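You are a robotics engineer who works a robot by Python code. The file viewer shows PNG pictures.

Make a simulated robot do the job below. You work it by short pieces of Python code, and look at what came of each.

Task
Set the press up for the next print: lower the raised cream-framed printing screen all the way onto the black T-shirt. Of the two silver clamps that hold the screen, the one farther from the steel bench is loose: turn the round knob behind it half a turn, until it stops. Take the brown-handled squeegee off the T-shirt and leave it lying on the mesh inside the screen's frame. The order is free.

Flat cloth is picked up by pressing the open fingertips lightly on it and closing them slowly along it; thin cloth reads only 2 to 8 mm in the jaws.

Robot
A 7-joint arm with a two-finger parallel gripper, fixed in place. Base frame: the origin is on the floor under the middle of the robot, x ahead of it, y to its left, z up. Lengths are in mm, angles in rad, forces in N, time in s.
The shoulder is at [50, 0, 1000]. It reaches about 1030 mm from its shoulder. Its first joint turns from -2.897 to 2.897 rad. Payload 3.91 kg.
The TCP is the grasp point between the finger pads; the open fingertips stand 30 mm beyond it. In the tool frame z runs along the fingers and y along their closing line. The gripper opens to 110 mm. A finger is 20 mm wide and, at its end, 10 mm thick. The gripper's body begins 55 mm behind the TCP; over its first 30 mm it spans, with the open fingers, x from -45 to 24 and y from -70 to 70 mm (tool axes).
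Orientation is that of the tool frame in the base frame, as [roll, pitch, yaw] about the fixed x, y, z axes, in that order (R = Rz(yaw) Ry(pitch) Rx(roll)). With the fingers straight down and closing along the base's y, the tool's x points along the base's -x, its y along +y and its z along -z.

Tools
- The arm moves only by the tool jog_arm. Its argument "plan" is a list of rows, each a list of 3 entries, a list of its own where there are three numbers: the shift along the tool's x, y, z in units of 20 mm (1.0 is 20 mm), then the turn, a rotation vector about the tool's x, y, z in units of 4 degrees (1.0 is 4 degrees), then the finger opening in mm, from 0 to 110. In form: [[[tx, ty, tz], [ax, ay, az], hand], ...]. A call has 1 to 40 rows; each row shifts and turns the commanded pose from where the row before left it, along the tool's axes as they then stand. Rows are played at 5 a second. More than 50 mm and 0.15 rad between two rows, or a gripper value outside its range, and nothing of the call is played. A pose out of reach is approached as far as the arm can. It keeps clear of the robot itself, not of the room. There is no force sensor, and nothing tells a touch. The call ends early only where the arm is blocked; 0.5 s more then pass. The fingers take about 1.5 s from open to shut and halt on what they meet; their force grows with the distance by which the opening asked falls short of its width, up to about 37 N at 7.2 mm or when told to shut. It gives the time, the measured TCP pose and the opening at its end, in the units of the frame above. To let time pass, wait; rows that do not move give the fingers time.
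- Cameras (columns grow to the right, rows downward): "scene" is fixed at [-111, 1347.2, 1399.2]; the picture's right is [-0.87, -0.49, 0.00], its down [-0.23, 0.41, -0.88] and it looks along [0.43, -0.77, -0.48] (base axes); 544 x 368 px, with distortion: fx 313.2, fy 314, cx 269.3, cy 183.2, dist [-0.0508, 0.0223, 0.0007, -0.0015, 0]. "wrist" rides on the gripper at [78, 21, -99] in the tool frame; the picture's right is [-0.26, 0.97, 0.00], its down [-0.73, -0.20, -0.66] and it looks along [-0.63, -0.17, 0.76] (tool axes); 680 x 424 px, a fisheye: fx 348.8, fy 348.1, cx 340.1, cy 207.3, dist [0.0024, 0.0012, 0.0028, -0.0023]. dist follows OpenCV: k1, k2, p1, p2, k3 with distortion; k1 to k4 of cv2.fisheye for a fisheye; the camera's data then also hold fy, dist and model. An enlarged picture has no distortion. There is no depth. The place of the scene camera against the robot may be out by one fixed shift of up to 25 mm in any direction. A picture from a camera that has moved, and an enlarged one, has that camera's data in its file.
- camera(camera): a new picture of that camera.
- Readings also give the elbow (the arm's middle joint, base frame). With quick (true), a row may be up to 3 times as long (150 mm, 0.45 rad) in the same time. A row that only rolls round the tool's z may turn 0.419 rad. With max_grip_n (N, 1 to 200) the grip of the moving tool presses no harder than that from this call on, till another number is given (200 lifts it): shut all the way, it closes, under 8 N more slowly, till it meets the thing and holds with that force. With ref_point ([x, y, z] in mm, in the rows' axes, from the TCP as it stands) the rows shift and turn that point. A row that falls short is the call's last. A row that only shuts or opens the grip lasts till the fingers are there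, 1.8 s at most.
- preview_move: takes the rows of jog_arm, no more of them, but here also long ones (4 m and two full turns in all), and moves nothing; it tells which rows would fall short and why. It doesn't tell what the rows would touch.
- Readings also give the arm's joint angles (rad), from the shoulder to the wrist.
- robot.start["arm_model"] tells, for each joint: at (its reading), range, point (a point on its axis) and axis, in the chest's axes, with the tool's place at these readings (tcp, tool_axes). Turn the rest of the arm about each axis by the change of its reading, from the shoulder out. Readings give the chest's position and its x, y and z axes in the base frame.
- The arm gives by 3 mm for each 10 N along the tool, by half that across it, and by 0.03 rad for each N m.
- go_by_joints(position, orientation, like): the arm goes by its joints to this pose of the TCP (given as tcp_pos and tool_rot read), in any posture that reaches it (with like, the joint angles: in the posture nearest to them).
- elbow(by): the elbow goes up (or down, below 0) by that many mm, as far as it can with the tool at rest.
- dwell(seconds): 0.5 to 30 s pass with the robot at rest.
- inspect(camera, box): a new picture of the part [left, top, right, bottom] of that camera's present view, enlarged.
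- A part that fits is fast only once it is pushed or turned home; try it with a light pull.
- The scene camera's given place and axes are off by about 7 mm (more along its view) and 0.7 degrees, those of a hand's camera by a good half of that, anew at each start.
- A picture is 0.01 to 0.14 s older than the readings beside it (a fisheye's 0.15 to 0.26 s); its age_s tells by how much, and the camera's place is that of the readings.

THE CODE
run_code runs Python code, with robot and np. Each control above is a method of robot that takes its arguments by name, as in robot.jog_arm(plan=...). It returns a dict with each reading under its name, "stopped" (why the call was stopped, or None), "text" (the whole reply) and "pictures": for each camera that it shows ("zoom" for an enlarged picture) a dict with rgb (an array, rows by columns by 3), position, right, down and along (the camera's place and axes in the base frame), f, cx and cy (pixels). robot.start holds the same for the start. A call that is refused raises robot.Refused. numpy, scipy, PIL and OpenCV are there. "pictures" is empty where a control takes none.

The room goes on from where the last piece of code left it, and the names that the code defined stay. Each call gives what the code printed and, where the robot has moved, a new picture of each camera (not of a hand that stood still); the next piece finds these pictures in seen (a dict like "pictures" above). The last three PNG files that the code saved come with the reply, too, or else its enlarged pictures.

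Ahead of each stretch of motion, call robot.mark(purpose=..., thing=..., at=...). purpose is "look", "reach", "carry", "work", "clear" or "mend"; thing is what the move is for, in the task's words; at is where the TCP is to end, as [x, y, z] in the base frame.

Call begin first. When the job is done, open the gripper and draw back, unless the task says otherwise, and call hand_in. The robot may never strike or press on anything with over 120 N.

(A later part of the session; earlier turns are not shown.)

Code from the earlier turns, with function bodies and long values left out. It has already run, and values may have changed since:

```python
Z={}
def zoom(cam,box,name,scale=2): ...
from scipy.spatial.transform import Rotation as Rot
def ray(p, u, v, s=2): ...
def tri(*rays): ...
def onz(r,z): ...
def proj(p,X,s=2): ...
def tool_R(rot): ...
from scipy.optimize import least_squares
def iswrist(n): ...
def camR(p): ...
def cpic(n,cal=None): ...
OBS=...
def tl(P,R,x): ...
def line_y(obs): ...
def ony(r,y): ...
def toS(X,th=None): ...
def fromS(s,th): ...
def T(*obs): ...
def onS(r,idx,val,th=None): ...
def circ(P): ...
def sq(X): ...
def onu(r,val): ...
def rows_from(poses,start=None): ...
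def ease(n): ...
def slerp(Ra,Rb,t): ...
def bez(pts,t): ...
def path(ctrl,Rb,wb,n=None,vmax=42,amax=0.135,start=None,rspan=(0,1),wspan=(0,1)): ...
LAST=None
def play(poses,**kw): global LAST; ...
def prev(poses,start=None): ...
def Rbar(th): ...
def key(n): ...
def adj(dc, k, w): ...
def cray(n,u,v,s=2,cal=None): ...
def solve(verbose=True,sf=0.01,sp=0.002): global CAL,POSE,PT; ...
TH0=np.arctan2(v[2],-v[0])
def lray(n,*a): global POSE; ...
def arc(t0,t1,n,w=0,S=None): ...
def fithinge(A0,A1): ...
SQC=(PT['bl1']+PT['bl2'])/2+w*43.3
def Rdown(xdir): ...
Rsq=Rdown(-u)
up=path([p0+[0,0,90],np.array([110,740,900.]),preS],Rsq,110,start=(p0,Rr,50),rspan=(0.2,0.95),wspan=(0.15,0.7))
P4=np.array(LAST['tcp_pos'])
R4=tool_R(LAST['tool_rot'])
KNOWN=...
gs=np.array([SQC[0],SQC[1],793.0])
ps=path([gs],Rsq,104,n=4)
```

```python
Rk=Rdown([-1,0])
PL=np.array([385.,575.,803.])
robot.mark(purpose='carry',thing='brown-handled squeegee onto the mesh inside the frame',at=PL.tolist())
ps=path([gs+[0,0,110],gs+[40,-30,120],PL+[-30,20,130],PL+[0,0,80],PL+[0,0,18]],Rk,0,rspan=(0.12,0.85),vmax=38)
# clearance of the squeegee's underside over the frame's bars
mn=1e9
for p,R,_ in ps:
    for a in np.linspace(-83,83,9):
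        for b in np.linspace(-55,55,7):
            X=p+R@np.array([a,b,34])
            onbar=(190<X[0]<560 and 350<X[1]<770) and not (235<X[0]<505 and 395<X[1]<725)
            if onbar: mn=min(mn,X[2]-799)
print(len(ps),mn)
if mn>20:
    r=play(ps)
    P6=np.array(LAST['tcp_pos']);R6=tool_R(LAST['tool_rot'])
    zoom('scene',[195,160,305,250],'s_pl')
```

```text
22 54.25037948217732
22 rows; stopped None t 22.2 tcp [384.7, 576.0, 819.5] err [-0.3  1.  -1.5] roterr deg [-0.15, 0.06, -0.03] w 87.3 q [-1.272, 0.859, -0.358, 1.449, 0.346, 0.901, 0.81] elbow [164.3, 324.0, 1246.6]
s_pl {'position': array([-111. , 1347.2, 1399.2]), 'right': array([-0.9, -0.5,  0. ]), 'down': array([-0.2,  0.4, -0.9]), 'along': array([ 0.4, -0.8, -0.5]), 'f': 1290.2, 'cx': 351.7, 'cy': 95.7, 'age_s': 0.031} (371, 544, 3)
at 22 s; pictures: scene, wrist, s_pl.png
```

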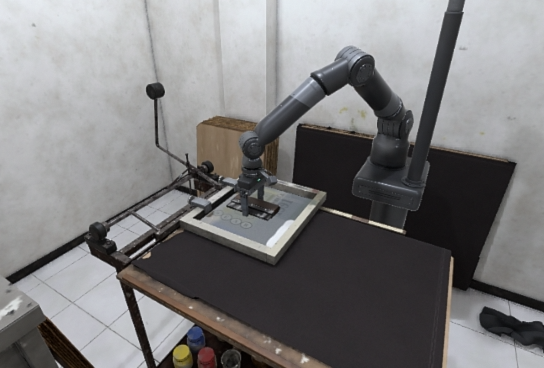

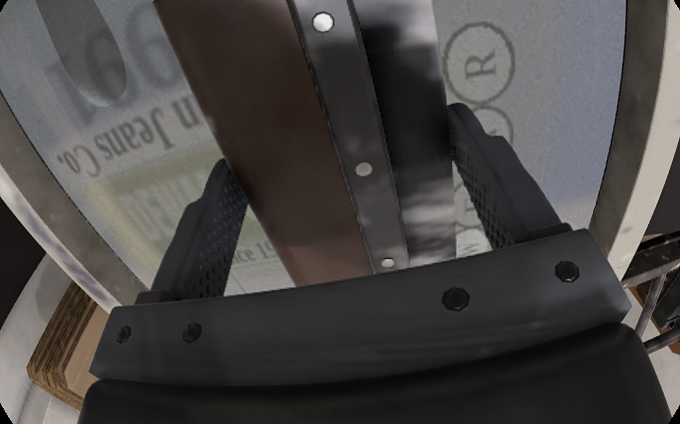

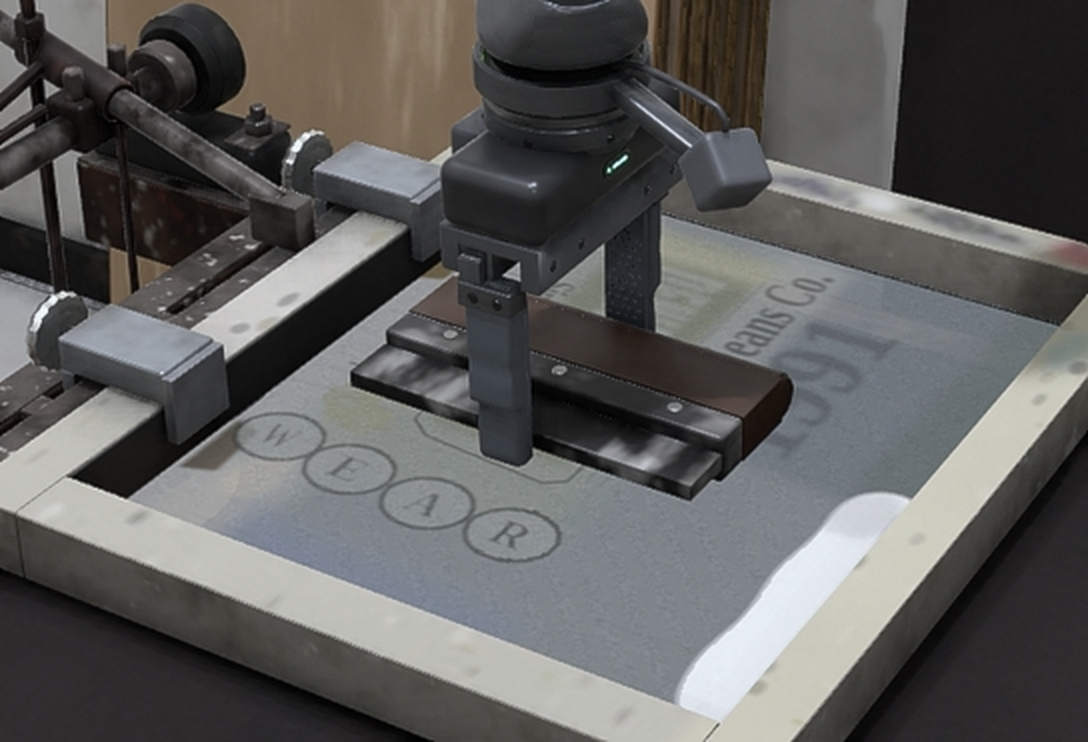

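```python
Z['W6']=seen['wrist']
print('R',T(('s_pl',512,535),('W6',480,62,1)))
print('dot',T(('s_pl',829,283),('W6',59,160,1)))
print('riv1',T(('s_pl',674,407),('W6',323,22,1)),'riv2',T(('s_pl',558,370),('W6',364,169,1)),'riv3',T(('s_pl',450,334),('W6',388,262,1)))
print('mesh corner',ony(cray('s_cl3',822,211),PT['BRin'][1]),ony(cray('s_cl3',818,162),PT['BRin'][1]))
```

```text
R (array([368.3, 644.9, 769.6]), [1.9, 1.9])
dot (array([348.4, 409. , 773.8]), [0.1, 0.1])
riv1 (array([328.6, 585.7, 811. ]), [0.8, 0.8]) riv2 (array([384.5, 584.8, 809.8]), [1.1, 1.1]) riv3 (array([439.4, 584.1, 809.9]), [1.1, 1.1])
mesh corner [518.7 386.  771.3] [520.3 386.  800.1]
at 22 s; pictures: none, as the robot has not moved
```

```python
PL=np.array([385.,575.,802.])
r=play([(PL+[0,0,z],Rk,0) for z in (11,5,1.5,0)])
Z['W7']=robot.camera(camera='wrist')['pictures']['wrist']
zoom('scene',[195,160,305,250],'s_pl2')
```

```text
4 rows; stopped None t 23.2 tcp [385.7, 576.6, 803.7] err [0.7 1.6 1.7] roterr deg [-0.03, 0.06, -0.03] w 87.3 q [-1.265, 0.881, -0.347, 1.452, 0.353, 0.871, 0.805] elbow [168.9, 329.2, 1236.1]
s_pl2 {'position': array([-111. , 1347.2, 1399.2]), 'right': array([-0.9, -0.5,  0. ]), 'down': array([-0.2,  0.4, -0.9]), 'along': array([ 0.4, -0.8, -0.5]), 'f': 1290.2, 'cx': 351.7, 'cy': 95.7, 'age_s': 0.095} (371, 544, 3)
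at 23 s; pictures: scene, wrist, s_pl2.png
```

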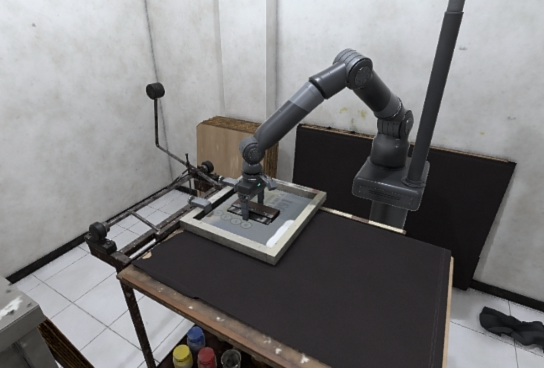

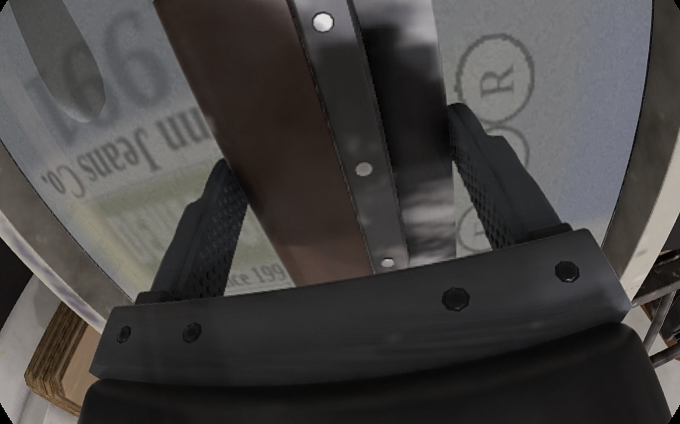

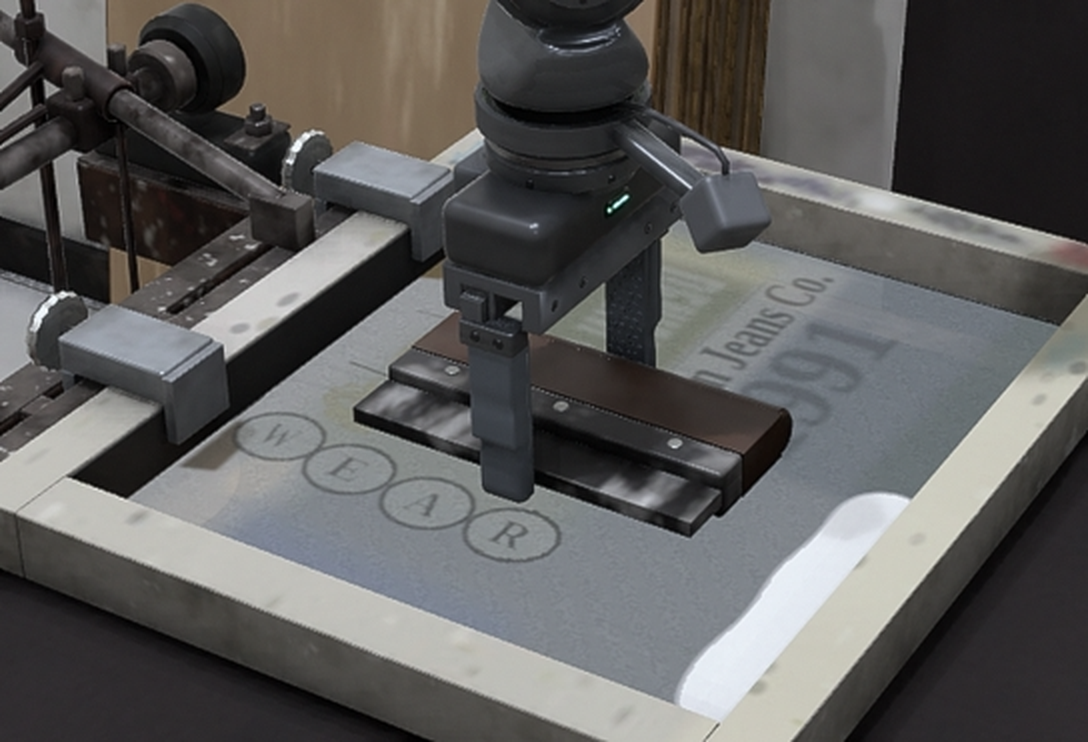

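```python
zoom('scene',[195,160,250,200],'s_kn')
zoom('scene',[180,187,225,218],'s_kn2')
H=np.array([692.5,821.5])
for n in ['FRtop','FRbot','BRin','clampR','clampL']: print(n,fromS(toS(PT[n]),0))
for n,o in {'blockTR':[('s_k1',303,389),('w_k1',940,632)],'blockTL':[('s_k1',255,420),('w_k1',1047,608)],'blockback':[('s_k1',147,478),('w_k1',1010,652)],
 'clampback':[('s_k1',355,392),('w_k1',652,683)],'hexR':[('s_k2',545,15),('w_k1',625,1065)],'hexL':[('s_k2',412,88),('w_k1',853,1028)]}.items():
    X,r_=T(*o);print(n,fromS(toS(X),0),r_)
```

```text
s_kn {'position': array([-111. , 1347.2, 1399.2]), 'right': array([-0.9, -0.5,  0. ]), 'down': array([-0.2,  0.4, -0.9]), 'along': array([ 0.4, -0.8, -0.5]), 'f': 2906.2, 'cx': 706.8, 'cy': 215.6, 'age_s': 0.095} (371, 544, 3)
s_kn2 {'position': array([-111. , 1347.2, 1399.2]), 'right': array([-0.9, -0.5,  0. ]), 'down': array([-0.2,  0.4, -0.9]), 'along': array([ 0.4, -0.8, -0.5]), 'f': 3751.2, 'cx': 1073.8, 'cy': -45.5, 'age_s': 0.095} (371, 544, 3)
FRtop [199.7 358.3 795.9]
FRbot [199.7 357.9 765.5]
BRin [519.3 386.  797.6]
clampR [514.6 467.5 812.9]
clampL [514.1 500.3 812.8]
blockTR [553.2 529.8 819.4] [0.2, 0.2]
blockTL [552.6 542.  819.1] [0.2, 0.2]
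blockback [578.7 542.2 819.4] [0.1, 0.1]
clampback [575.1 499.6 815.3] [0.3, 0.3]
hexR [689.3 500.1 851.6] [0.3, 0.3]
hexL [689.  531.8 851.7] [0.1, 0.1]
at 23 s; pictures: s_kn.png, s_kn2.png
```

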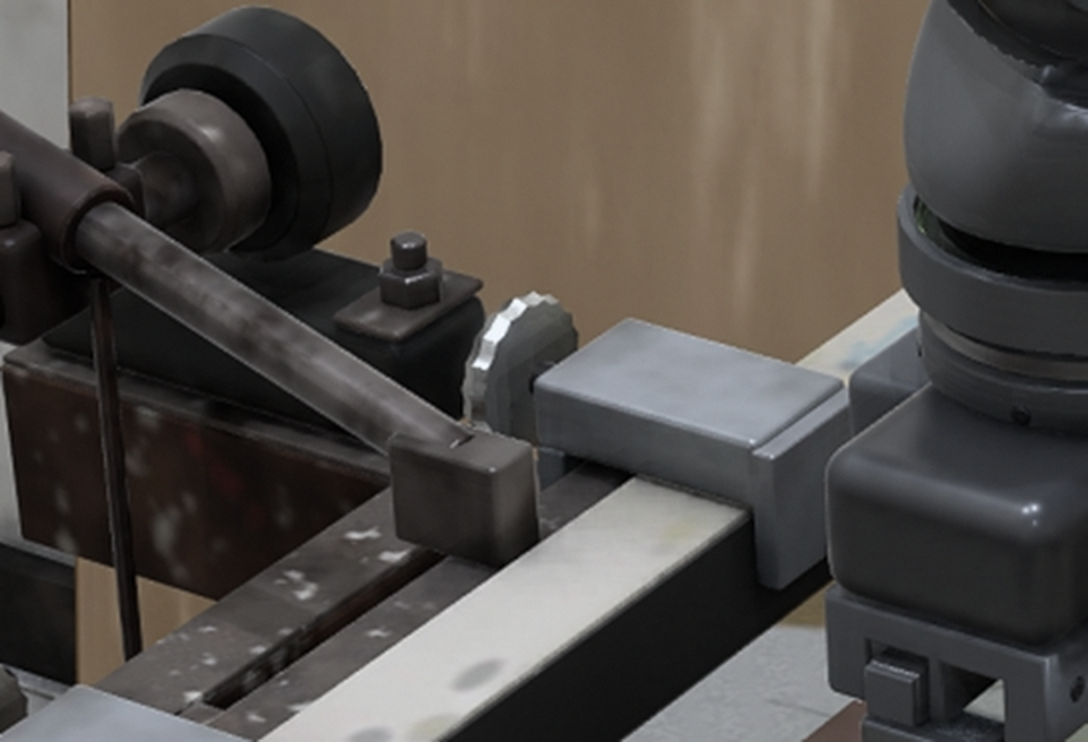

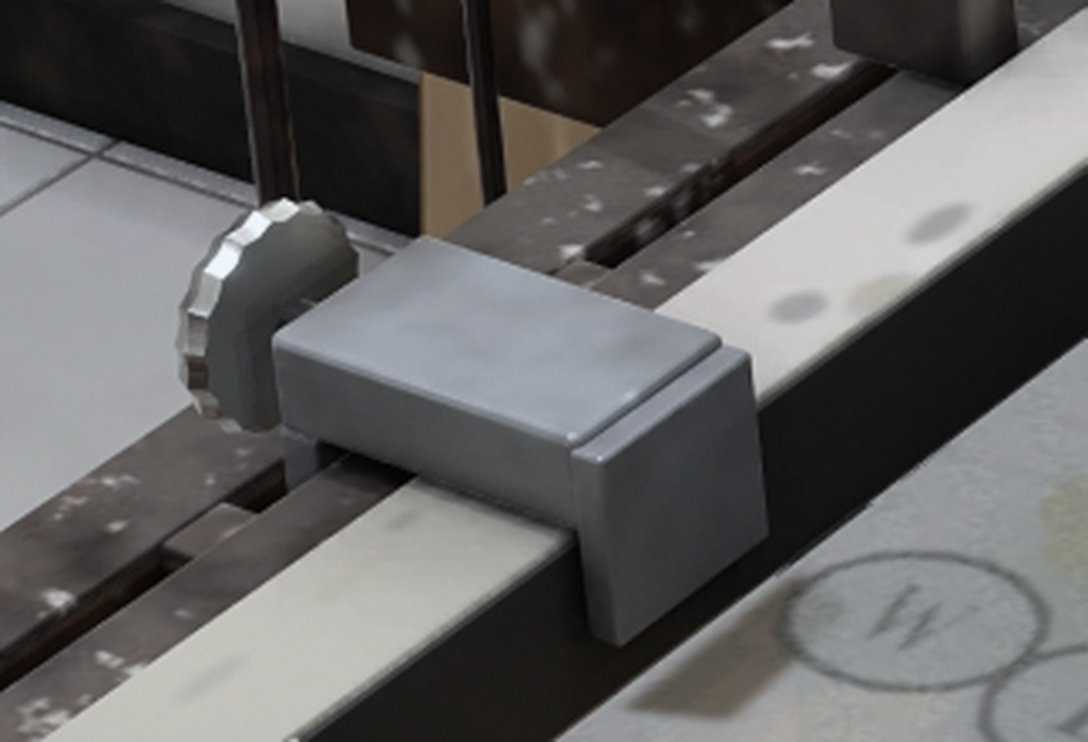

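```python
def onx(r,x):
    o,d=r;return o+d*(x-o[0])/d[0]
print('clamp back corners',ony(cray('s_kn',534,381),500.3),ony(cray('s_kn',632,318),467.5),'front',ony(cray('s_kn',768,457),500.3))
pts=[(578,340),(572,315),(556,298),(534,306),(514,320),(497,343),(486,372),(483,402),(490,428)]
for x in (584,587,590,593):
    print(x,circ([onx(cray('s_kn',*t),x)[1:] for t in pts]))
# rod: two views (screen frame)
def rodline():
    obs=[(('w_k1',940,665),TH0),(('w_k1',755,925),TH0),(('s_k2',560,120),TH0),(('s_k2',880,62),TH0),(('s_kn',100,236),0),(('s_kn',400,425),0)]
    R=[]
    for o,th in obs:
        oo,d=cray(*o);a=fromS(toS(oo,th),0);b=fromS(toS(oo+d,th),0)-a;R.append((a,b))
    def f(x):
        A=np.array([580,x[0],x[1]]);B=np.array([670,x[2],x[3]]);e=(B-A)/np.linalg.norm(B-A)
        return [np.dot(A-a,np.cross(e,b))/np.linalg.norm(np.cross(e,b)) for a,b in R]
    s=least_squares(f,[533,815,516,845]);return s.x,s.fun
print(rodline())
print('stud R',T(('s_kn',408,240),('w_k1',152,668)))
print('boards',T(('S0',590,378,3),('W0',590,735,2.5)),T(('S0',775,405,3),('W0',565,665,2.5)))
KN=np.array([590,483.8,805.])
def Rknob(phi): return Rot.from_rotvec([-phi,0,0]).as_matrix()@Rk
def kpose(phi,back=0,w=0,tip=6):
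    R=Rknob(phi);return (KN-R[:,2]*(30-tip+back),R,w)
d=np.radians
prev([(PL+[0,0,80],Rk,100),kpose(d(-60),50,50),kpose(d(-60))]+[kpose(d(a)) for a in (-45,-30,-15,0,10,-30,-75)])
```

```text
clamp back corners [575.1 500.3 815.6] [574.  467.5 816. ] front [515.8 500.3 813.7]
584 (array([489.9, 809.7]), np.float64(16.446537919858898))
587 (array([486.2, 807.2]), np.float64(16.517688196330592))
590 (array([482.5, 804.8]), np.float64(16.58883847276998))
593 (array([478.8, 802.3]), np.float64(16.659988749166992))
(array([535. , 818.1, 521.8, 834.7]), array([-0.1,  0.2,  0.4, -0.3, -0.3,  0.3]))
stud R (array([651.9, 446.1, 806. ]), [0.0, 0.0])
boards (array([1149.1, -183.7,  677.9]), [145.6, 145.6]) (array([731.5, -63.7, 781.9]), [27.3, 27.3])
every row is in reach
at 23 s; pictures: scene, wrist
```

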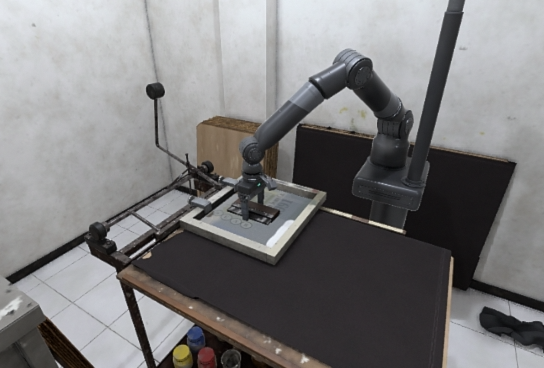

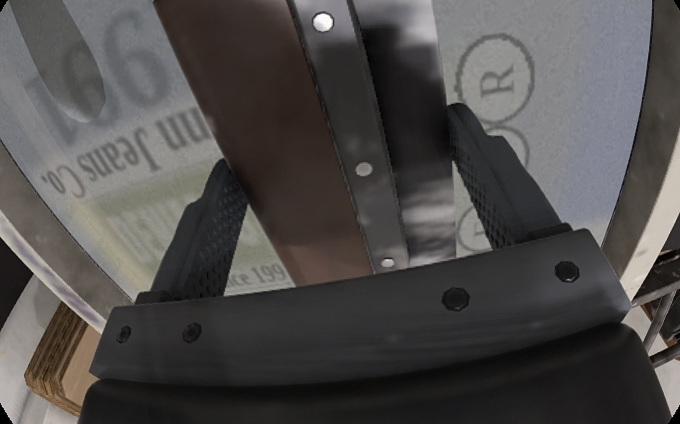

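```python
print('side member top',ony(cray('s_kn',5,362),462),ony(cray('s_kn',385,475),462),'L side',ony(cray('s_bear',520,575),967))
print('cross rail',onz(cray('s_kn',300,545),765),onz(cray('s_kn',330,612),765))
def boxpts(x,y,z,st=5):
    g=[np.linspace(a,b,max(2,int(abs(b-a)/st)+1)) for a,b in (x,y,z)]
    return np.stack(np.meshgrid(*g),-1).reshape(-1,3)
def grip_pts(w):
    P=[]
    for s in (1,-1):
        P+=[boxpts((-10,10),(s*w/2,s*(w/2+10)),(5,30),3),boxpts((-10,10),(s*w/2,s*(w/2+16)),(-55,5),3)]
    P+=[boxpts((-24,24),(-70,70),(-85,-55)),boxpts((-45,-24),(-24,24),(-105,-55)),boxpts((-30,30),(-70,70),(-115,-85)),boxpts((-50,50),(-50,50),(-260,-115),10),boxpts((70,112),(3,45),(-135,-92))]
    return np.concatenate(P)
BOX={'backbar':((519,551),(357,762),(766,801)),'sidebarR':((199,551),(357,387),(766,801)),'clamp':((514,575),(467,501),(775,816)),'holder':((551,571),(455,855),(774,796)),
'block':((552,579),(529,543),(796,820)),'side':((560,750),(428,464),(720,767)),'cross':((560,635),(428,965),(740,767)),'base':((640,745),(428,464),(765,793)),'stud':((645,659),(439,453),(790,807)),
'table':((-200,580),(385,1000),(730,763)),'squeegee':((302,468),(532,621),(770,794)),'bearing':((662,722),(428,480),(792,852)),'sleeve':((660,725),(495,540),(805,860))}
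def clear(poses,skip=()):
    out={}
    for p,R,w in poses:
        X=p+grip_pts(w)@R.T
        for n,b in BOX.items():
            if n in skip: continue
            b=np.array(b);dd=np.linalg.norm(np.maximum(0,np.maximum(b[:,0]-X,X-b[:,1])),axis=1).min();out[n]=min(out.get(n,1e9),dd)
        A=np.array([575,535.7,817]);B=np.array([690,517,843]);e=(B-A);t=np.clip((X-A)@e/(e@e),0,1)
        out['rod']=min(out.get('rod',1e9),np.linalg.norm(X-A-np.outer(t,e),axis=1).min()-8)
    return {k:round(float(v),1) for k,v in out.items() if v<30}
KN=np.array([591.5,483.7,805.5])
def kpose(phi,back=0,w=0,tip=8):
    R=Rknob(phi);return (KN-R[:,2]*(30-tip+back),R,w)
for a in (-75,-65,-58,0,5,10,15): print(a,clear([kpose(d(a),0,44)]),clear([kpose(d(a),0,35)]))
PH0=d(-58)
pk=kpose(PH0,40,48)
app=path([PL+[0,0,100],PL+[70,-40,130],pk[0]+[-10,-45,75],pk[0]],pk[1],48,start=(PL,Rk,104),rspan=(0.15,0.92),wspan=(0.25,0.8))
print(len(app),clear(app[2:]))
prev([(PL,Rk,104)]+app)
```

```text
side member top [762.6 462.  753.6] [651.  462.  754.2] L side [630.7 967.  768.1]
cross rail [634.  511.2 765. ] [610.1 530.6 765. ]
-75 {'backbar': 10.5, 'sidebarR': 10.5, 'clamp': 6.5, 'holder': 10.5, 'side': 6.2, 'cross': 5.5, 'base': 26.8, 'table': 0.0, 'bearing': 28.4, 'rod': 24.8} {'backbar': 10.5, 'sidebarR': 10.5, 'clamp': 6.5, 'holder': 10.5, 'side': 10.5, 'cross': 9.9, 'base': 26.8, 'table': 0.0, 'bearing': 28.4, 'rod': 24.9}
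-65 {'backbar': 10.5, 'sidebarR': 10.5, 'clamp': 6.5, 'holder': 10.5, 'block': 27.0, 'side': 11.2, 'cross': 6.1, 'table': 10.2, 'bearing': 26.4, 'rod': 19.5} {'backbar': 10.5, 'sidebarR': 10.5, 'clamp': 6.5, 'holder': 10.5, 'block': 27.5, 'side': 15.3, 'cross': 10.2, 'table': 11.6, 'bearing': 26.4, 'rod': 20.6}
-58 {'backbar': 10.7, 'sidebarR': 10.7, 'clamp': 6.5, 'holder': 10.5, 'block': 23.3, 'side': 11.2, 'cross': 7.1, 'table': 11.2, 'bearing': 26.1, 'rod': 16.1} {'backbar': 10.7, 'sidebarR': 10.7, 'clamp': 6.5, 'holder': 10.5, 'block': 24.5, 'side': 15.6, 'cross': 10.9, 'table': 15.0, 'bearing': 26.1, 'rod': 18.0}
0 {'clamp': 8.0, 'holder': 10.6, 'block': 8.1, 'rod': 1.6} {'clamp': 6.5, 'holder': 10.6, 'block': 12.3, 'rod': 6.0}
5 {'clamp': 7.6, 'holder': 10.5, 'block': 6.5, 'cross': 27.7, 'rod': -0.1} {'clamp': 6.5, 'holder': 10.5, 'block': 10.7, 'cross': 28.1, 'rod': 4.3}
10 {'clamp': 7.1, 'holder': 10.5, 'block': 4.9, 'cross': 25.1, 'table': 29.1, 'sleeve': 29.1, 'rod': -2.2} {'clamp': 6.5, 'holder': 10.5, 'block': 9.0, 'cross': 25.8, 'table': 29.9, 'sleeve': 29.1, 'rod': 2.2}
15 {'clamp': 6.8, 'holder': 10.5, 'block': 3.2, 'cross': 22.5, 'table': 26.5, 'sleeve': 27.2, 'rod': -4.5} {'clamp': 6.5, 'holder': 10.5, 'block': 7.0, 'cross': 23.7, 'table': 27.7, 'sleeve': 27.2, 'rod': -0.1}
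13 {'backbar': 20.4, 'sidebarR': 20.4, 'clamp': 24.1, 'holder': 16.5, 'side': 26.6, 'cross': 26.6}
every row is in reach
at 23 s; pictures: scene, wrist
```

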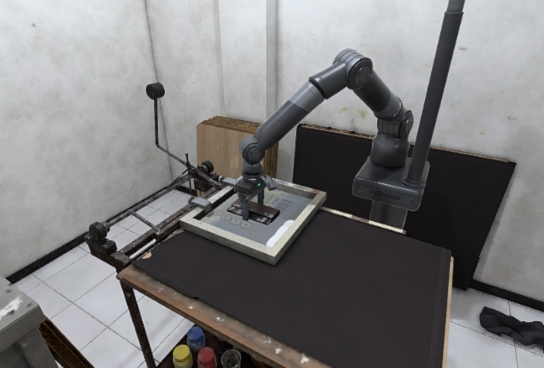

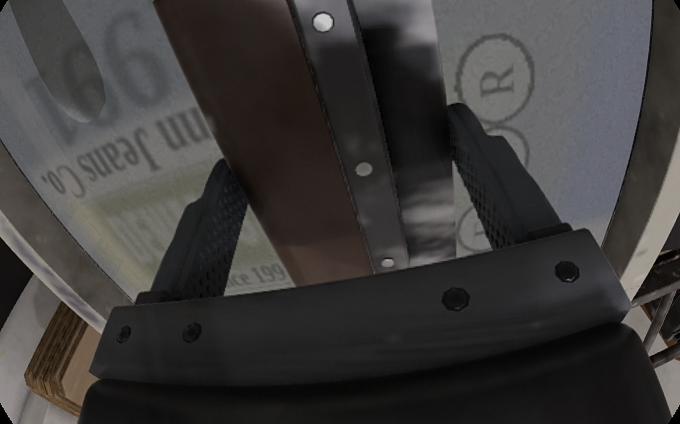

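```python
PH0=d(-65)
pk=kpose(PH0,40,48)
app=path([PL+[0,0,100],PL+[70,-40,130],pk[0]+[-5,-45,85],pk[0]],pk[1],48,start=(PL,Rk,104),rspan=(0.15,0.95),wspan=(0.25,0.8))
c=clear(app[2:]);print(len(app),c)
assert min(c.values())>12
robot.mark(purpose='clear',thing='brown-handled squeegee',at=app[1][0].round(0).tolist())
r=play([(PL,Rk,104)])
robot.mark(purpose='reach',thing='round knob behind the loose clamp',at=kpose(PH0)[0].round(0).tolist())
r=play(app)
P8=np.array(LAST['tcp_pos']);R8=tool_R(LAST['tool_rot'])
zoom('wrist',[240,30,460,250],'w_kn8')
zoom('scene',[185,140,265,210],'s_kn8')
```

```text
14 {'backbar': 17.2, 'sidebarR': 17.2, 'clamp': 23.4, 'holder': 14.9, 'side': 21.2, 'cross': 21.2, 'table': 25.3}
1 rows; stopped None t 24.0 tcp [386.1, 575.0, 802.5] err [1.1 0.  0.5] roterr deg [0.09, 0.06, 0.09] w 104.3 q [-1.264, 0.881, -0.346, 1.456, 0.354, 0.866, 0.803] elbow [168.9, 329.2, 1236.1]
14 rows; stopped None t 27.2 tcp [591.0, 427.7, 831.4] err [-0.5  0.2 -0.3] roterr deg [-0.22, 0.06, 0.03] w 48.5 q [-0.122, 0.925, 0.405, 1.709, 1.471, 0.733, -0.953] elbow [406.9, 57.4, 1225.2]
w_kn8 {'position': array([512.5, 346.1, 891.9]), 'right': array([0.3, 0.4, 0.9]), 'down': array([ 0.7, -0.7,  0.1]), 'along': array([ 0.6,  0.6, -0.5]), 'f': 946.5, 'cx': 306.8, 'cy': 555.5, 'age_s': 0.218} (680, 680, 3)
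s_kn8 {'position': array([-111. , 1347.2, 1399.2]), 'right': array([-0.9, -0.5,  0. ]), 'down': array([-0.2,  0.4, -0.9]), 'along': array([ 0.4, -0.8, -0.5]), 'f': 1659.2, 'cx': 507.3, 'cy': 229.3, 'age_s': 0.081} (371, 544, 3)
at 27 s; pictures: scene, wrist, w_kn8.png, s_kn8.png
```

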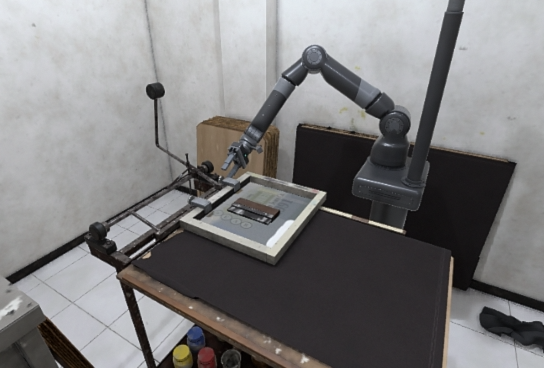

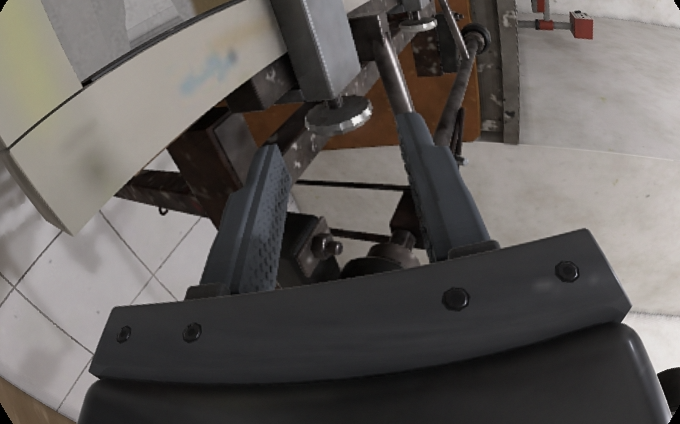

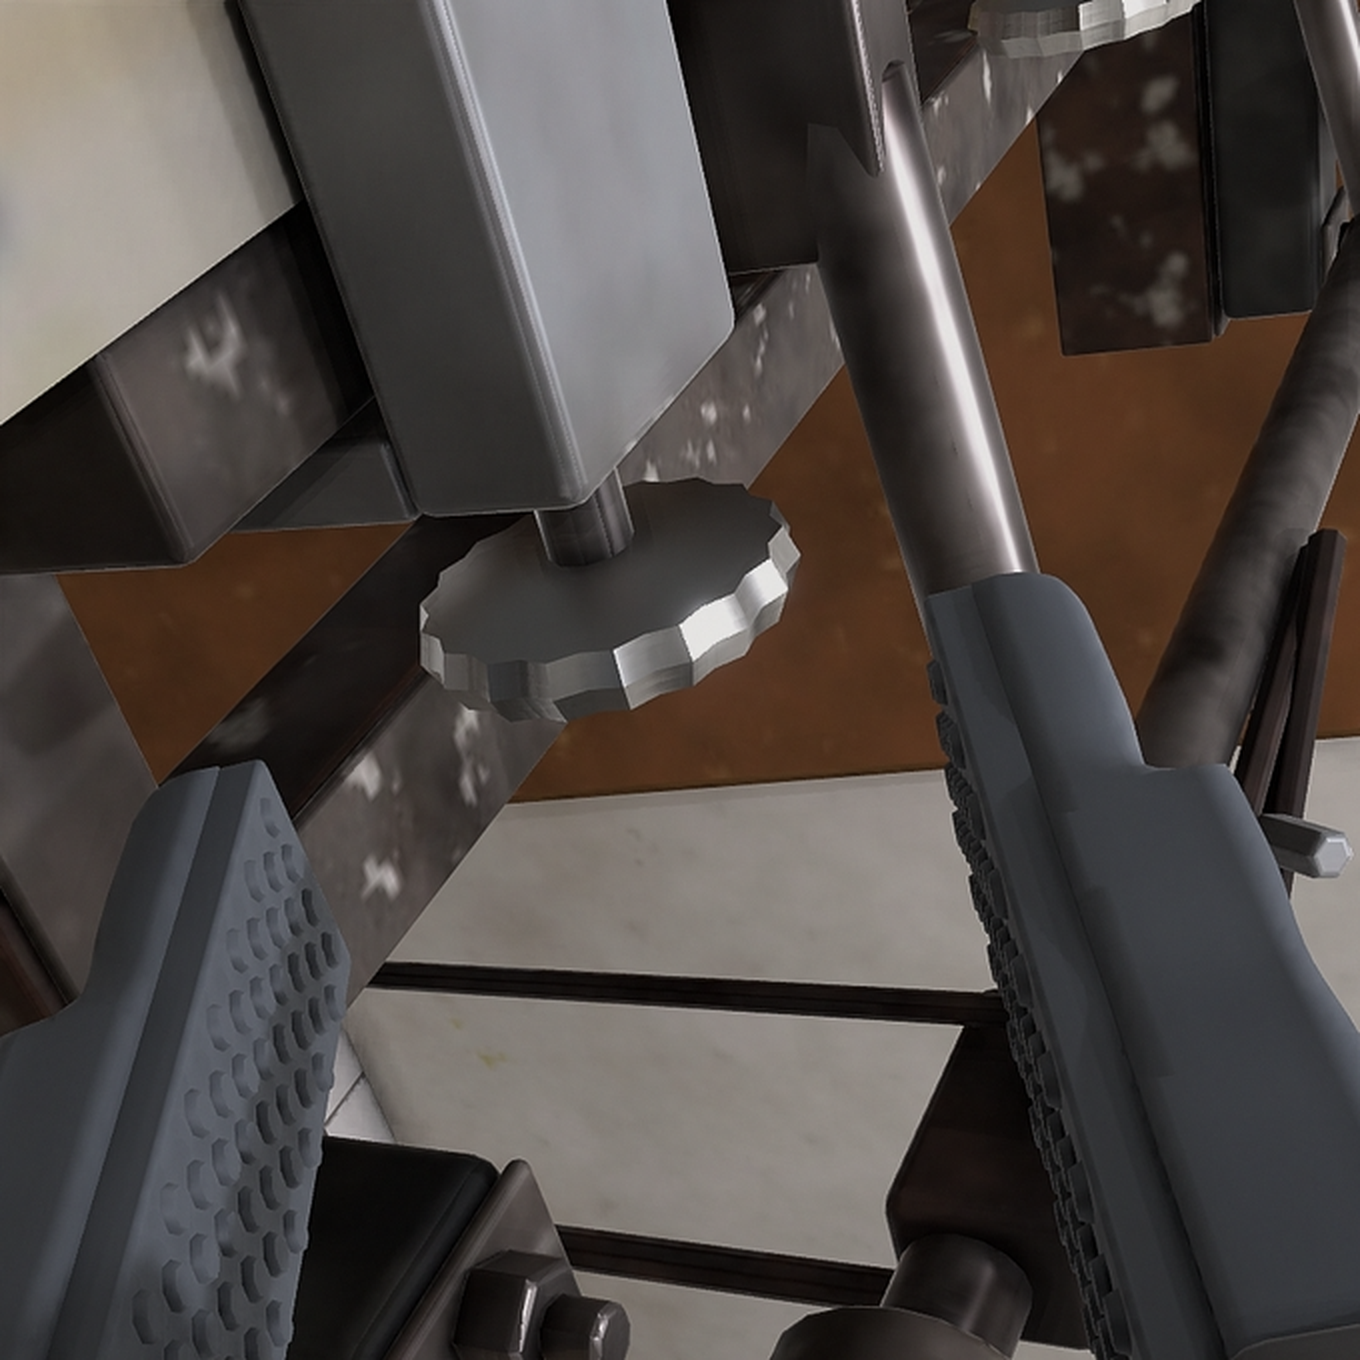

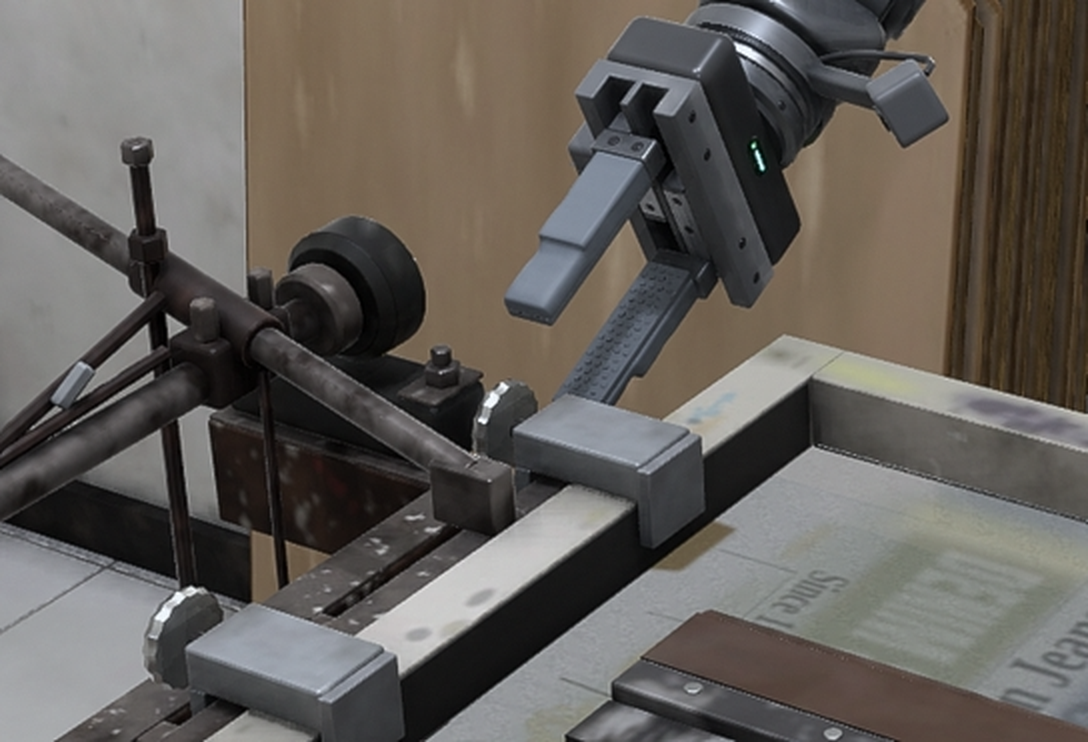

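```python
zoom('wrist',[298,75,380,155],'w_kz8')
```

```text
w_kz8 {'position': array([512.5, 346.1, 891.9]), 'right': array([0.3, 0.4, 0.9]), 'down': array([ 0.7, -0.7,  0.1]), 'along': array([ 0.6,  0.6, -0.5]), 'f': 2536.7, 'cx': 348.4, 'cy': 1040.8, 'age_s': 0.218} (680, 680, 3)
at 27 s; pictures: w_kz8.png
```

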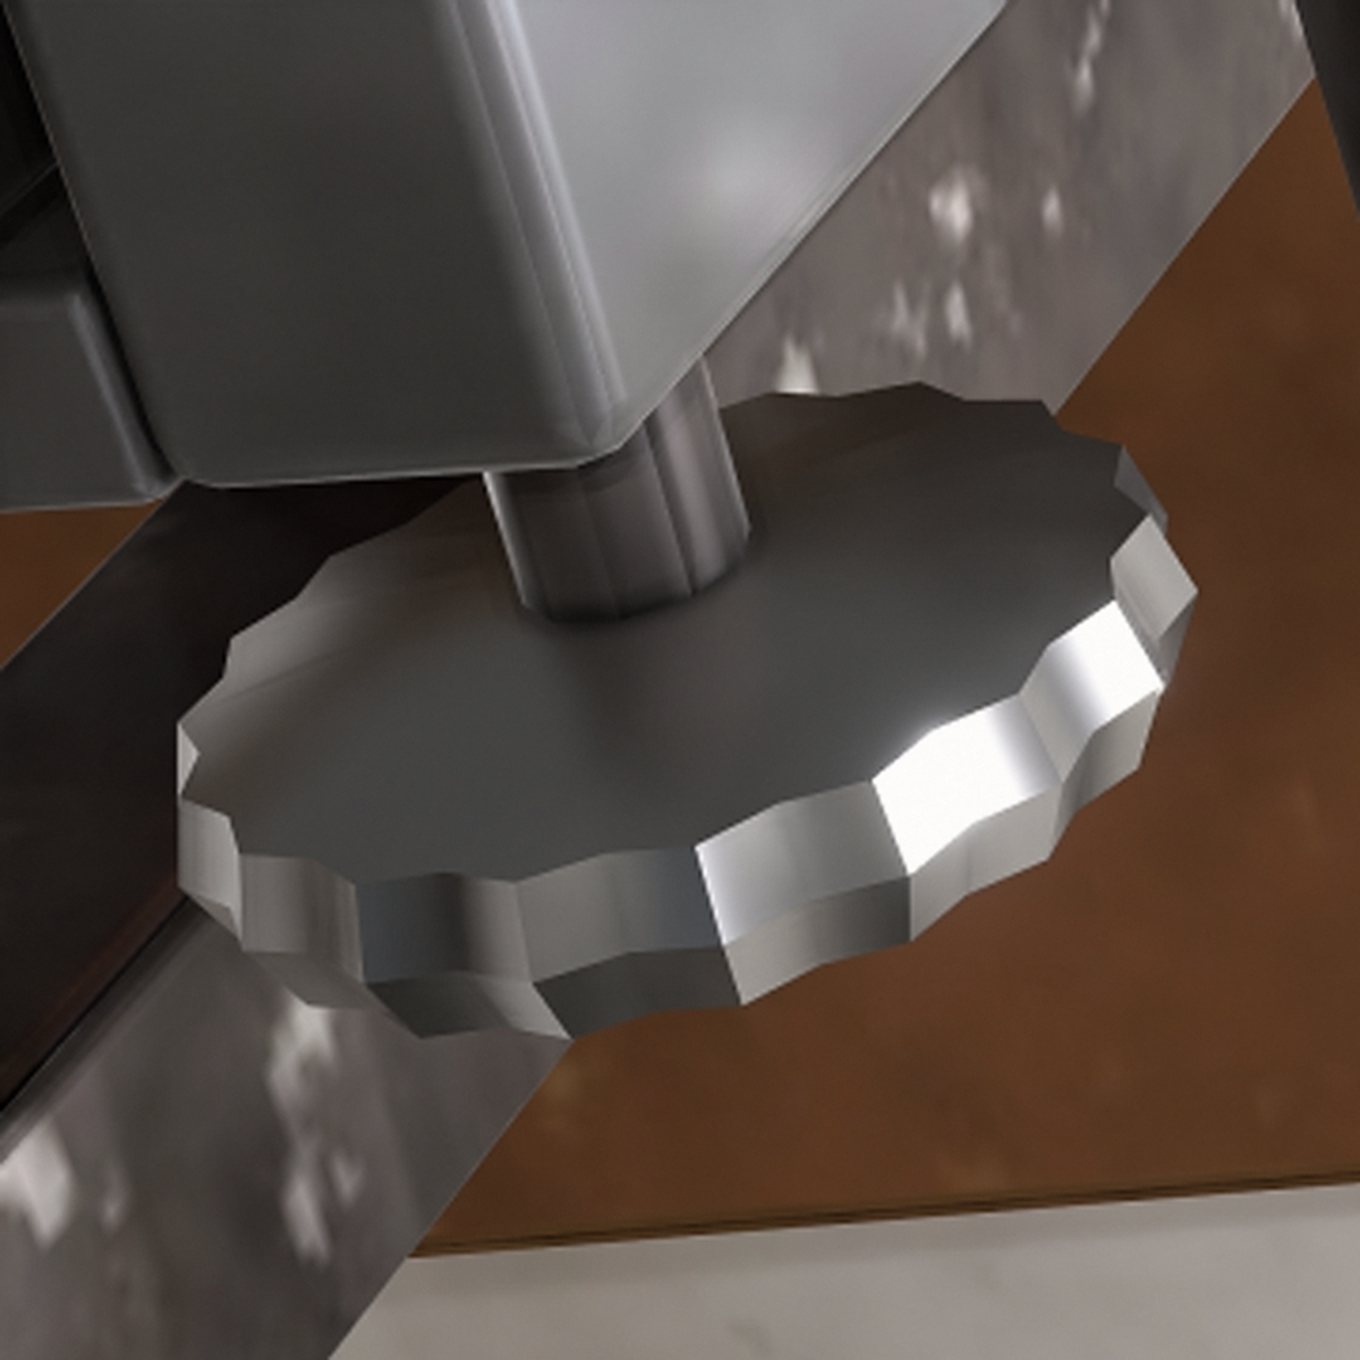

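```python
TE=[(331,555),(232,638),(178,724),(182,798),(242,854),(357,884),(516,882),(697,849),(872,782),(1020,693),(1116,601),(1150,516),(1122,445),(1043,401),(920,382),(773,392)]
OBS['cbR']=[('s_kn',632,318),('w_kn8',580,500)]
OBS['cbL']=[('s_kn',534,381),('w_kn8',734,330)]
OBS['studR']=[('s_kn',408,238),('w_k1',152,668),('w_kn8',612,1335)]
OBS['BRtop']=[('s_kn8',785,336),('W8',72,237,1)];Z['W8']=seen['wrist']
for k in ['cbR','cbL','studR','BRtop']: print(k,T(*OBS[k]))
del OBS['BRtop']
KNOWN+=[(('s_kn8',549,325),tl(P8,R8,[10,24.2,30]),1.0),(('s_kn8',507,312),tl(P8,R8,[-10,24.2,30]),1.0)]
KNOWN+=[(('w_kn8',263,760),tl(P8,R8,[10,-24.2,30]),1.0),(('w_kn8',926,595),tl(P8,R8,[10,24.2,30]),1.0)]
solve(False,sp=0.005)
for k in ['cbR','cbL','studR']: print(k,PT[k],tri(*[cray(*o) for o in OBS[k]])[1])
print([round(float(np.linalg.norm(np.cross(X-cray(*o)[0],cray(*o)[1]))),1) for o,X,s_ in KNOWN])
for f_ in (cray,lray):
  for x in (586,588,590,592):
    P=np.array([onx(f_('w_kz8',*t),x)[1:] for t in TE]);c,rr=circ(P)
    print(x,c,round(rr,2),np.std(np.linalg.norm(P-c,axis=1)).round(2),R8.T@(np.r_[x,c]-P8),(np.degrees(np.arctan2(*(P-c).T))%20).round(0)[:8])
```

```text
cbR (array([573.2, 467.3, 815.1]), [1.3, 1.3])
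cbL (array([574.3, 499.9, 814.4]), [1.5, 1.5])
studR (array([650.5, 446.6, 805.5]), [1.6, 1.4, 3.0])
BRtop (array([547.6, 359.8, 800.5]), [0.8, 0.8])
cost 48.4 scene [-0.07, 0.27, -0.29] [ 0.  12.1 14.6] wrist [-0.15, 0.11, 0.21] [-0.3 -0.2  5.7] f% [0.35, 0.03]
  pose [0.14, -0.28, 0.04] [ 0.5 -0.2  0.6]
  pose [0.18, 0.18, 0.11] [-0.2 -0.   0. ]
  pose [0.12, 0.05, 0.05] [-0.   0.   0.1]
  pose [-0.41, -0.21, -1.26] [ 0.2  0.1 -0.3]
  pose [0.05, -0.29, -0.09] [ 0.2 -0.1  0.4]
cbR [573.2 467.1 815. ] [0.2, 0.2]
cbL [574.4 499.7 814.4] [0.1, 0.1]
studR [649.5 446.7 805.2] [0.5, 0.0, 0.5]
[0.3, 0.2, 0.6, 0.4, 1.2, 1.2, 0.6, 0.7, 0.2, 2.7, 3.0, 2.0, 3.7, 4.2, 3.5, 2.7, 0.6, 1.1, 1.8, 2.3, 0.5, 0.7, 0.9, 1.3]
586 [480.6 806.4] 16.16 0.09 [ 4.9 -0.1 58.5] [ 0.  0.  1.  0. 20. 19. 20.  0.]
588 [484.4 804. ] 16.62 0.1 [ 2.9 -0.6 62.9] [ 0.  0.  1.  0. 20. 19. 20.  0.]
590 [488.1 801.7] 17.08 0.1 [ 0.9 -1.2 67.3] [ 0.  0.  1.  0. 20. 19. 20.  0.]
592 [491.9 799.3] 17.54 0.1 [-1.1 -1.7 71.8] [ 0.  0.  1.  0. 20. 19. 20.  0.]
586 [482.4 804.5] 16.41 0.1 [ 4.9 -1.  61. ] [20. 20.  0. 20. 20. 20. 20.  0.]
588 [486.2 802.1] 16.88 0.1 [ 2.9 -1.6 65.4] [20. 20.  0. 20. 20. 20. 20.  0.]
590 [490.  799.7] 17.35 0.11 [ 0.9 -2.1 69.9] [20. 20.  0. 20. 20. 20. 20.  0.]
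592 [493.8 797.3] 17.82 0.11 [-1.1 -2.7 74.3] [20. 20.  0. 20. 20. 20. 20.  0.]
at 27 s; pictures: none, as the robot has not moved
```

```python
def intool(n,u_,v_,P,R,idx,val):
    o,dd=lray(n,u_,v_);o=R.T@(o-P);dd=R.T@dd;return o+dd*(val-o[idx])/dd[idx]
for uv in [(926,595),(1060,580),(1105,650),(1143,768),(1228,766),(1275,860),(1310,970),(1359,1050)]: print(uv,intool('w_kn8',*uv,P8,R8,0,10))
def rodline():
    obs=[(('w_k1',940,665),TH0),(('w_k1',755,925),TH0),(('s_k2',560,120),TH0),(('s_k2',880,62),TH0),(('s_kn',100,236),0),(('s_kn',400,425),0),(('w_kn8',887,250),0),(('w_kn8',972,570),0)]
    R=[]
    for o,th in obs:
        oo,dd=cray(*o);a=fromS(toS(oo,th),0);b=fromS(toS(oo+dd,th),0)-a;R.append((a,b))
    def f(x):
        A=np.array([580,x[0],x[1]]);B=np.array([670,x[2],x[3]]);e=(B-A)/np.linalg.norm(B-A)
        return [np.dot(A-a,np.cross(e,b))/np.linalg.norm(np.cross(e,b)) for a,b in R]
    s=least_squares(f,[533,815,516,845]);x=s.x
    A=np.array([580,x[0],x[1]]);B=np.array([670,x[2],x[3]]);e=(B-A)/np.linalg.norm(B-A)
    for uv in [(820,268),(950,232),(912,590),(1033,555)]:
        a,b=cray('w_kn8',*uv);print('r',np.dot(A-a,np.cross(e,b))/np.linalg.norm(np.cross(e,b)))
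    return s.x,s.fun
print(rodline())
for uv in [(380,875),(363,778)]:
    print(onz(cray('w_kn8',*uv),760),onz(cray('w_kn8',*uv),767))
```

```text
(926, 595) [10.  24.9 31.3]
(1060, 580) [10.  34.  28.7]
(1105, 650) [10.  34.9 17.9]
(1143, 768) [10.  34.3  3.4]
(1228, 766) [10.  38.8  1.6]
(1275, 860) [10.  38.9 -8.3]
(1310, 970) [ 10.   38.1 -18. ]
(1359, 1050) [ 10.   38.6 -24.6]
r 7.333240477799837
r -5.64857284433751
r 7.730310461918797
r -5.381742006839869
(array([534. , 816.2, 521.2, 833. ]), array([-1.3, -0.3,  0.2, -0.1, -0. ,  0.6,  0.6,  1.1]))
[629.1 490.5 760. ] [623.  482.8 767. ]
[618.2 494.1 760. ] [612.6 486.2 767. ]
at 27 s; pictures: none, as the robot has not moved
```

```python
KN=np.array([590.5,484.2,803.9])
k0=kpose(PH0,0,46)
ps=path([k0[0]],k0[1],46,n=4)
ps.append(kpose(PH0,0,0))
r=play(ps,max_grip_n=25)
def look(tag):
    global Pn,Rn
    Pn=np.array(LAST['tcp_pos']);Rn=tool_R(LAST['tool_rot'])
    zoom('wrist',[285,105,405,225],'w_'+tag)
look('g1')
```

```text
5 rows; stopped None t 29.3 tcp [589.5, 465.5, 814.2] err [-1.   1.2  1. ] roterr deg [0.06, 0.17, 0.03] w 34.6 q [-0.175, 0.988, 0.424, 1.644, 1.499, 0.691, -0.962] elbow [409.9, 80.4, 1199.6]
w_g1 {'position': array([512.8, 384.6, 874.5]), 'right': array([0.3, 0.4, 0.9]), 'down': array([ 0.7, -0.7,  0.1]), 'along': array([ 0.6,  0.6, -0.5]), 'f': 1900.2, 'cx': 311.4, 'cy': 581.8, 'age_s': 0.211} (680, 680, 3)
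at 29 s; pictures: scene, wrist, w_g1.png
```

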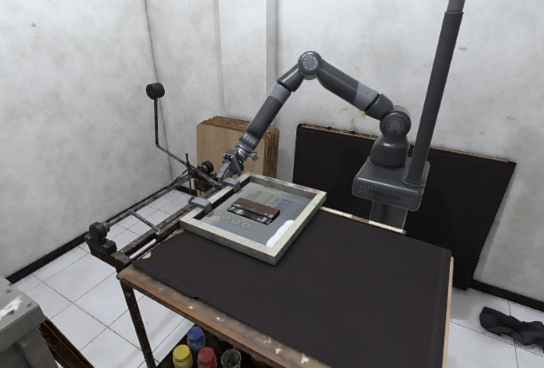

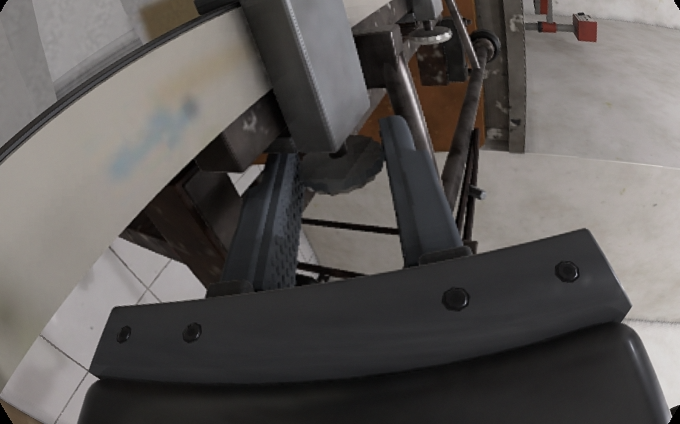

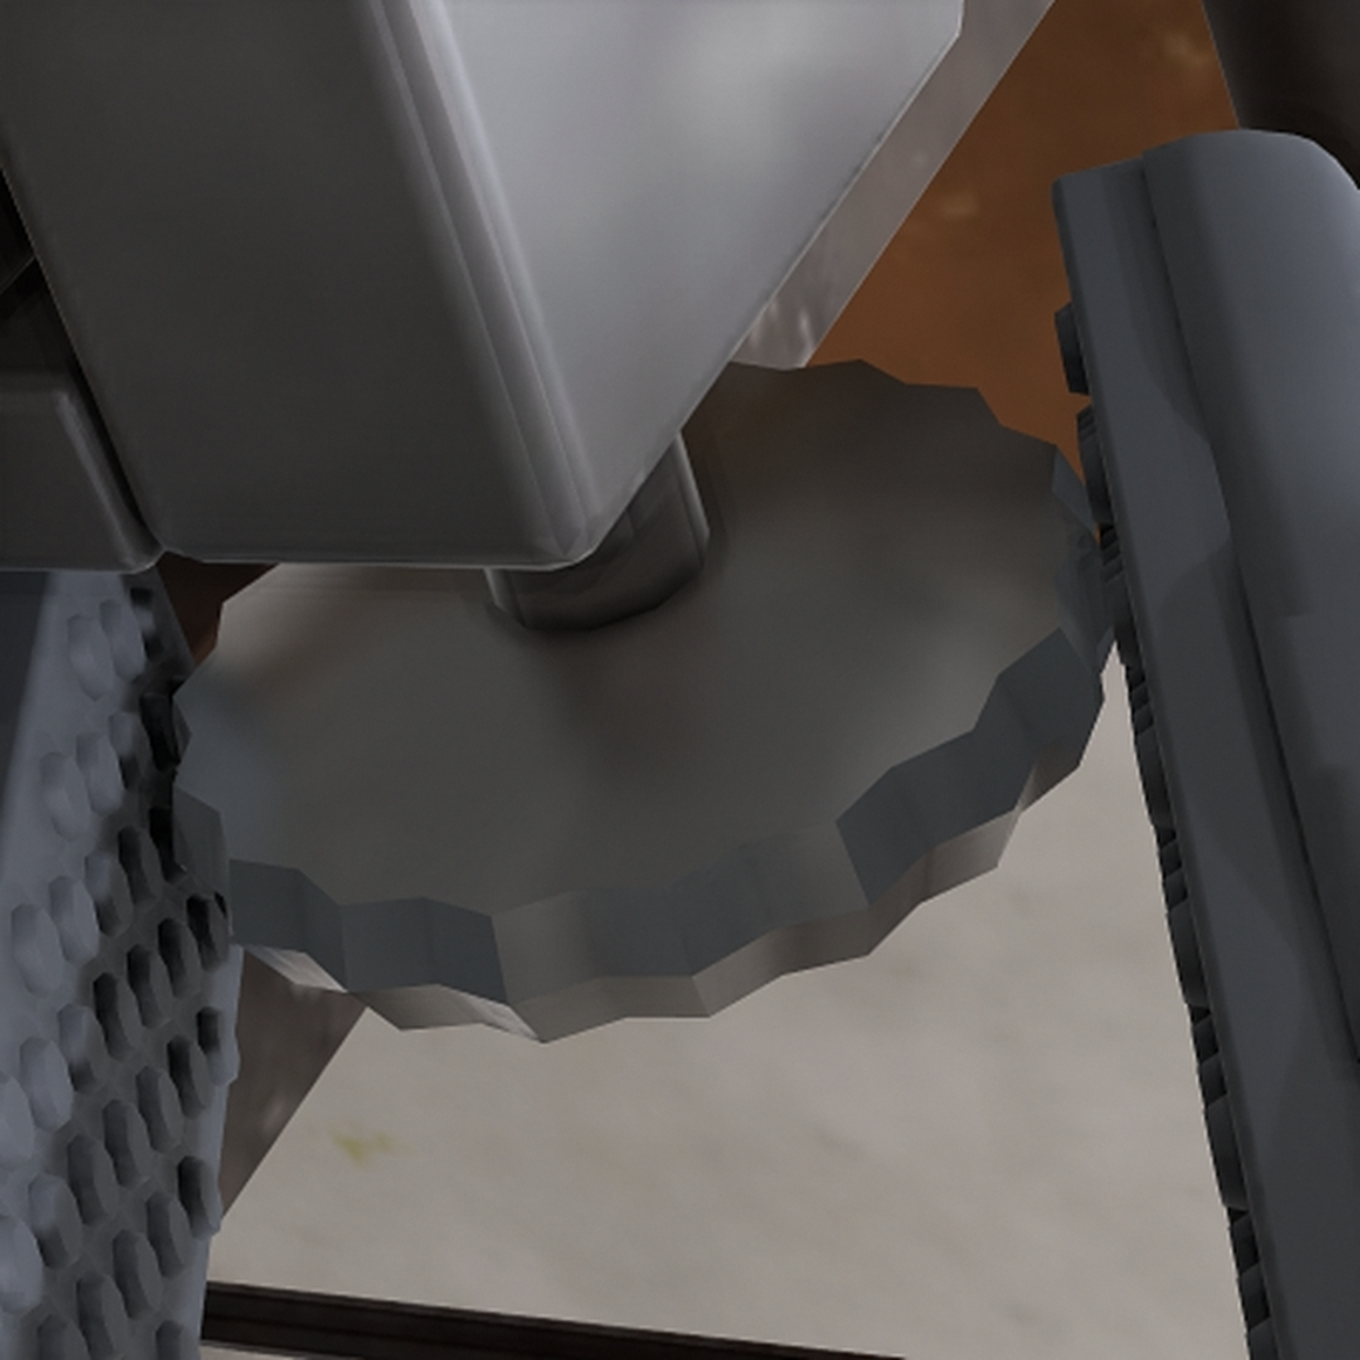

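```python
TG=[(222,605),(175,697),(174,787),(231,860),(341,904),(492,915),(837,822),(975,730),(1061,628),(1057,445),(976,388),(861,360)]
P9,R9=Pn.copy(),Rn.copy()
def knobfit(n,pts,P,R,xs=(5,3,1,-1)):
    for x in xs:
        Q=np.array([intool(n,*t,P,R,0,x)[1:] for t in pts]);c,rr=circ(Q)
        X=P+R@np.r_[x,c];Qw=np.array([P+R@np.r_[x,q] for q in Q])-X
        ph=np.degrees(np.angle(np.exp(18j*np.arctan2(Qw[:,1],Qw[:,2])).mean()))/18
        print(x,'tool',c,'r',round(rr,2),'sd',np.std(np.linalg.norm(Q-c,axis=1)).round(2),'base',X,'phase',round(ph,1))
knobfit('w_g1',TG,P9,R9)
knobfit('w_kz8',TE,P8,R8)
for uv in [(1053,182),(1143,155)]: print(intool('w_g1',*uv,P9,R9,0,10))
zoom('scene',[200,150,255,195],'s_g1')
```

```text
5 tool [ 1.1 16.1] r 16.16 sd 0.05 base [584.5 480.5 808.4] phase 0.5
3 tool [ 0.6 19.3] r 16.63 sd 0.05 base [586.5 483.2 806.6] phase 0.5
1 tool [ 0.  22.5] r 17.1 sd 0.05 base [588.5 485.9 804.7] phase 0.5
-1 tool [-0.5 25.7] r 17.58 sd 0.06 base [590.5 488.6 802.9] phase 0.5
5 tool [-1.  60.8] r 16.39 sd 0.1 base [585.9 482.3 804.6] phase -0.1
3 tool [-1.5 65.3] r 16.85 sd 0.1 base [587.9 486.1 802.2] phase -0.1
1 tool [-2.1 69.7] r 17.32 sd 0.1 base [589.9 489.9 799.8] phase -0.1
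-1 tool [-2.7 74.2] r 17.79 sd 0.11 base [591.9 493.6 797.4] phase -0.1
[10.  18.3 29.5]
[10.  21.6 29.8]
s_g1 {'position': array([-111. , 1347.2, 1399.2]), 'right': array([-0.9, -0.5,  0. ]), 'down': array([-0.2,  0.4, -0.9]), 'along': array([ 0.4, -0.8, -0.5]), 'f': 2585.1, 'cx': 617.7, 'cy': 273.8, 'age_s': 0.041} (371, 544, 3)
at 29 s; pictures: s_g1.png
```

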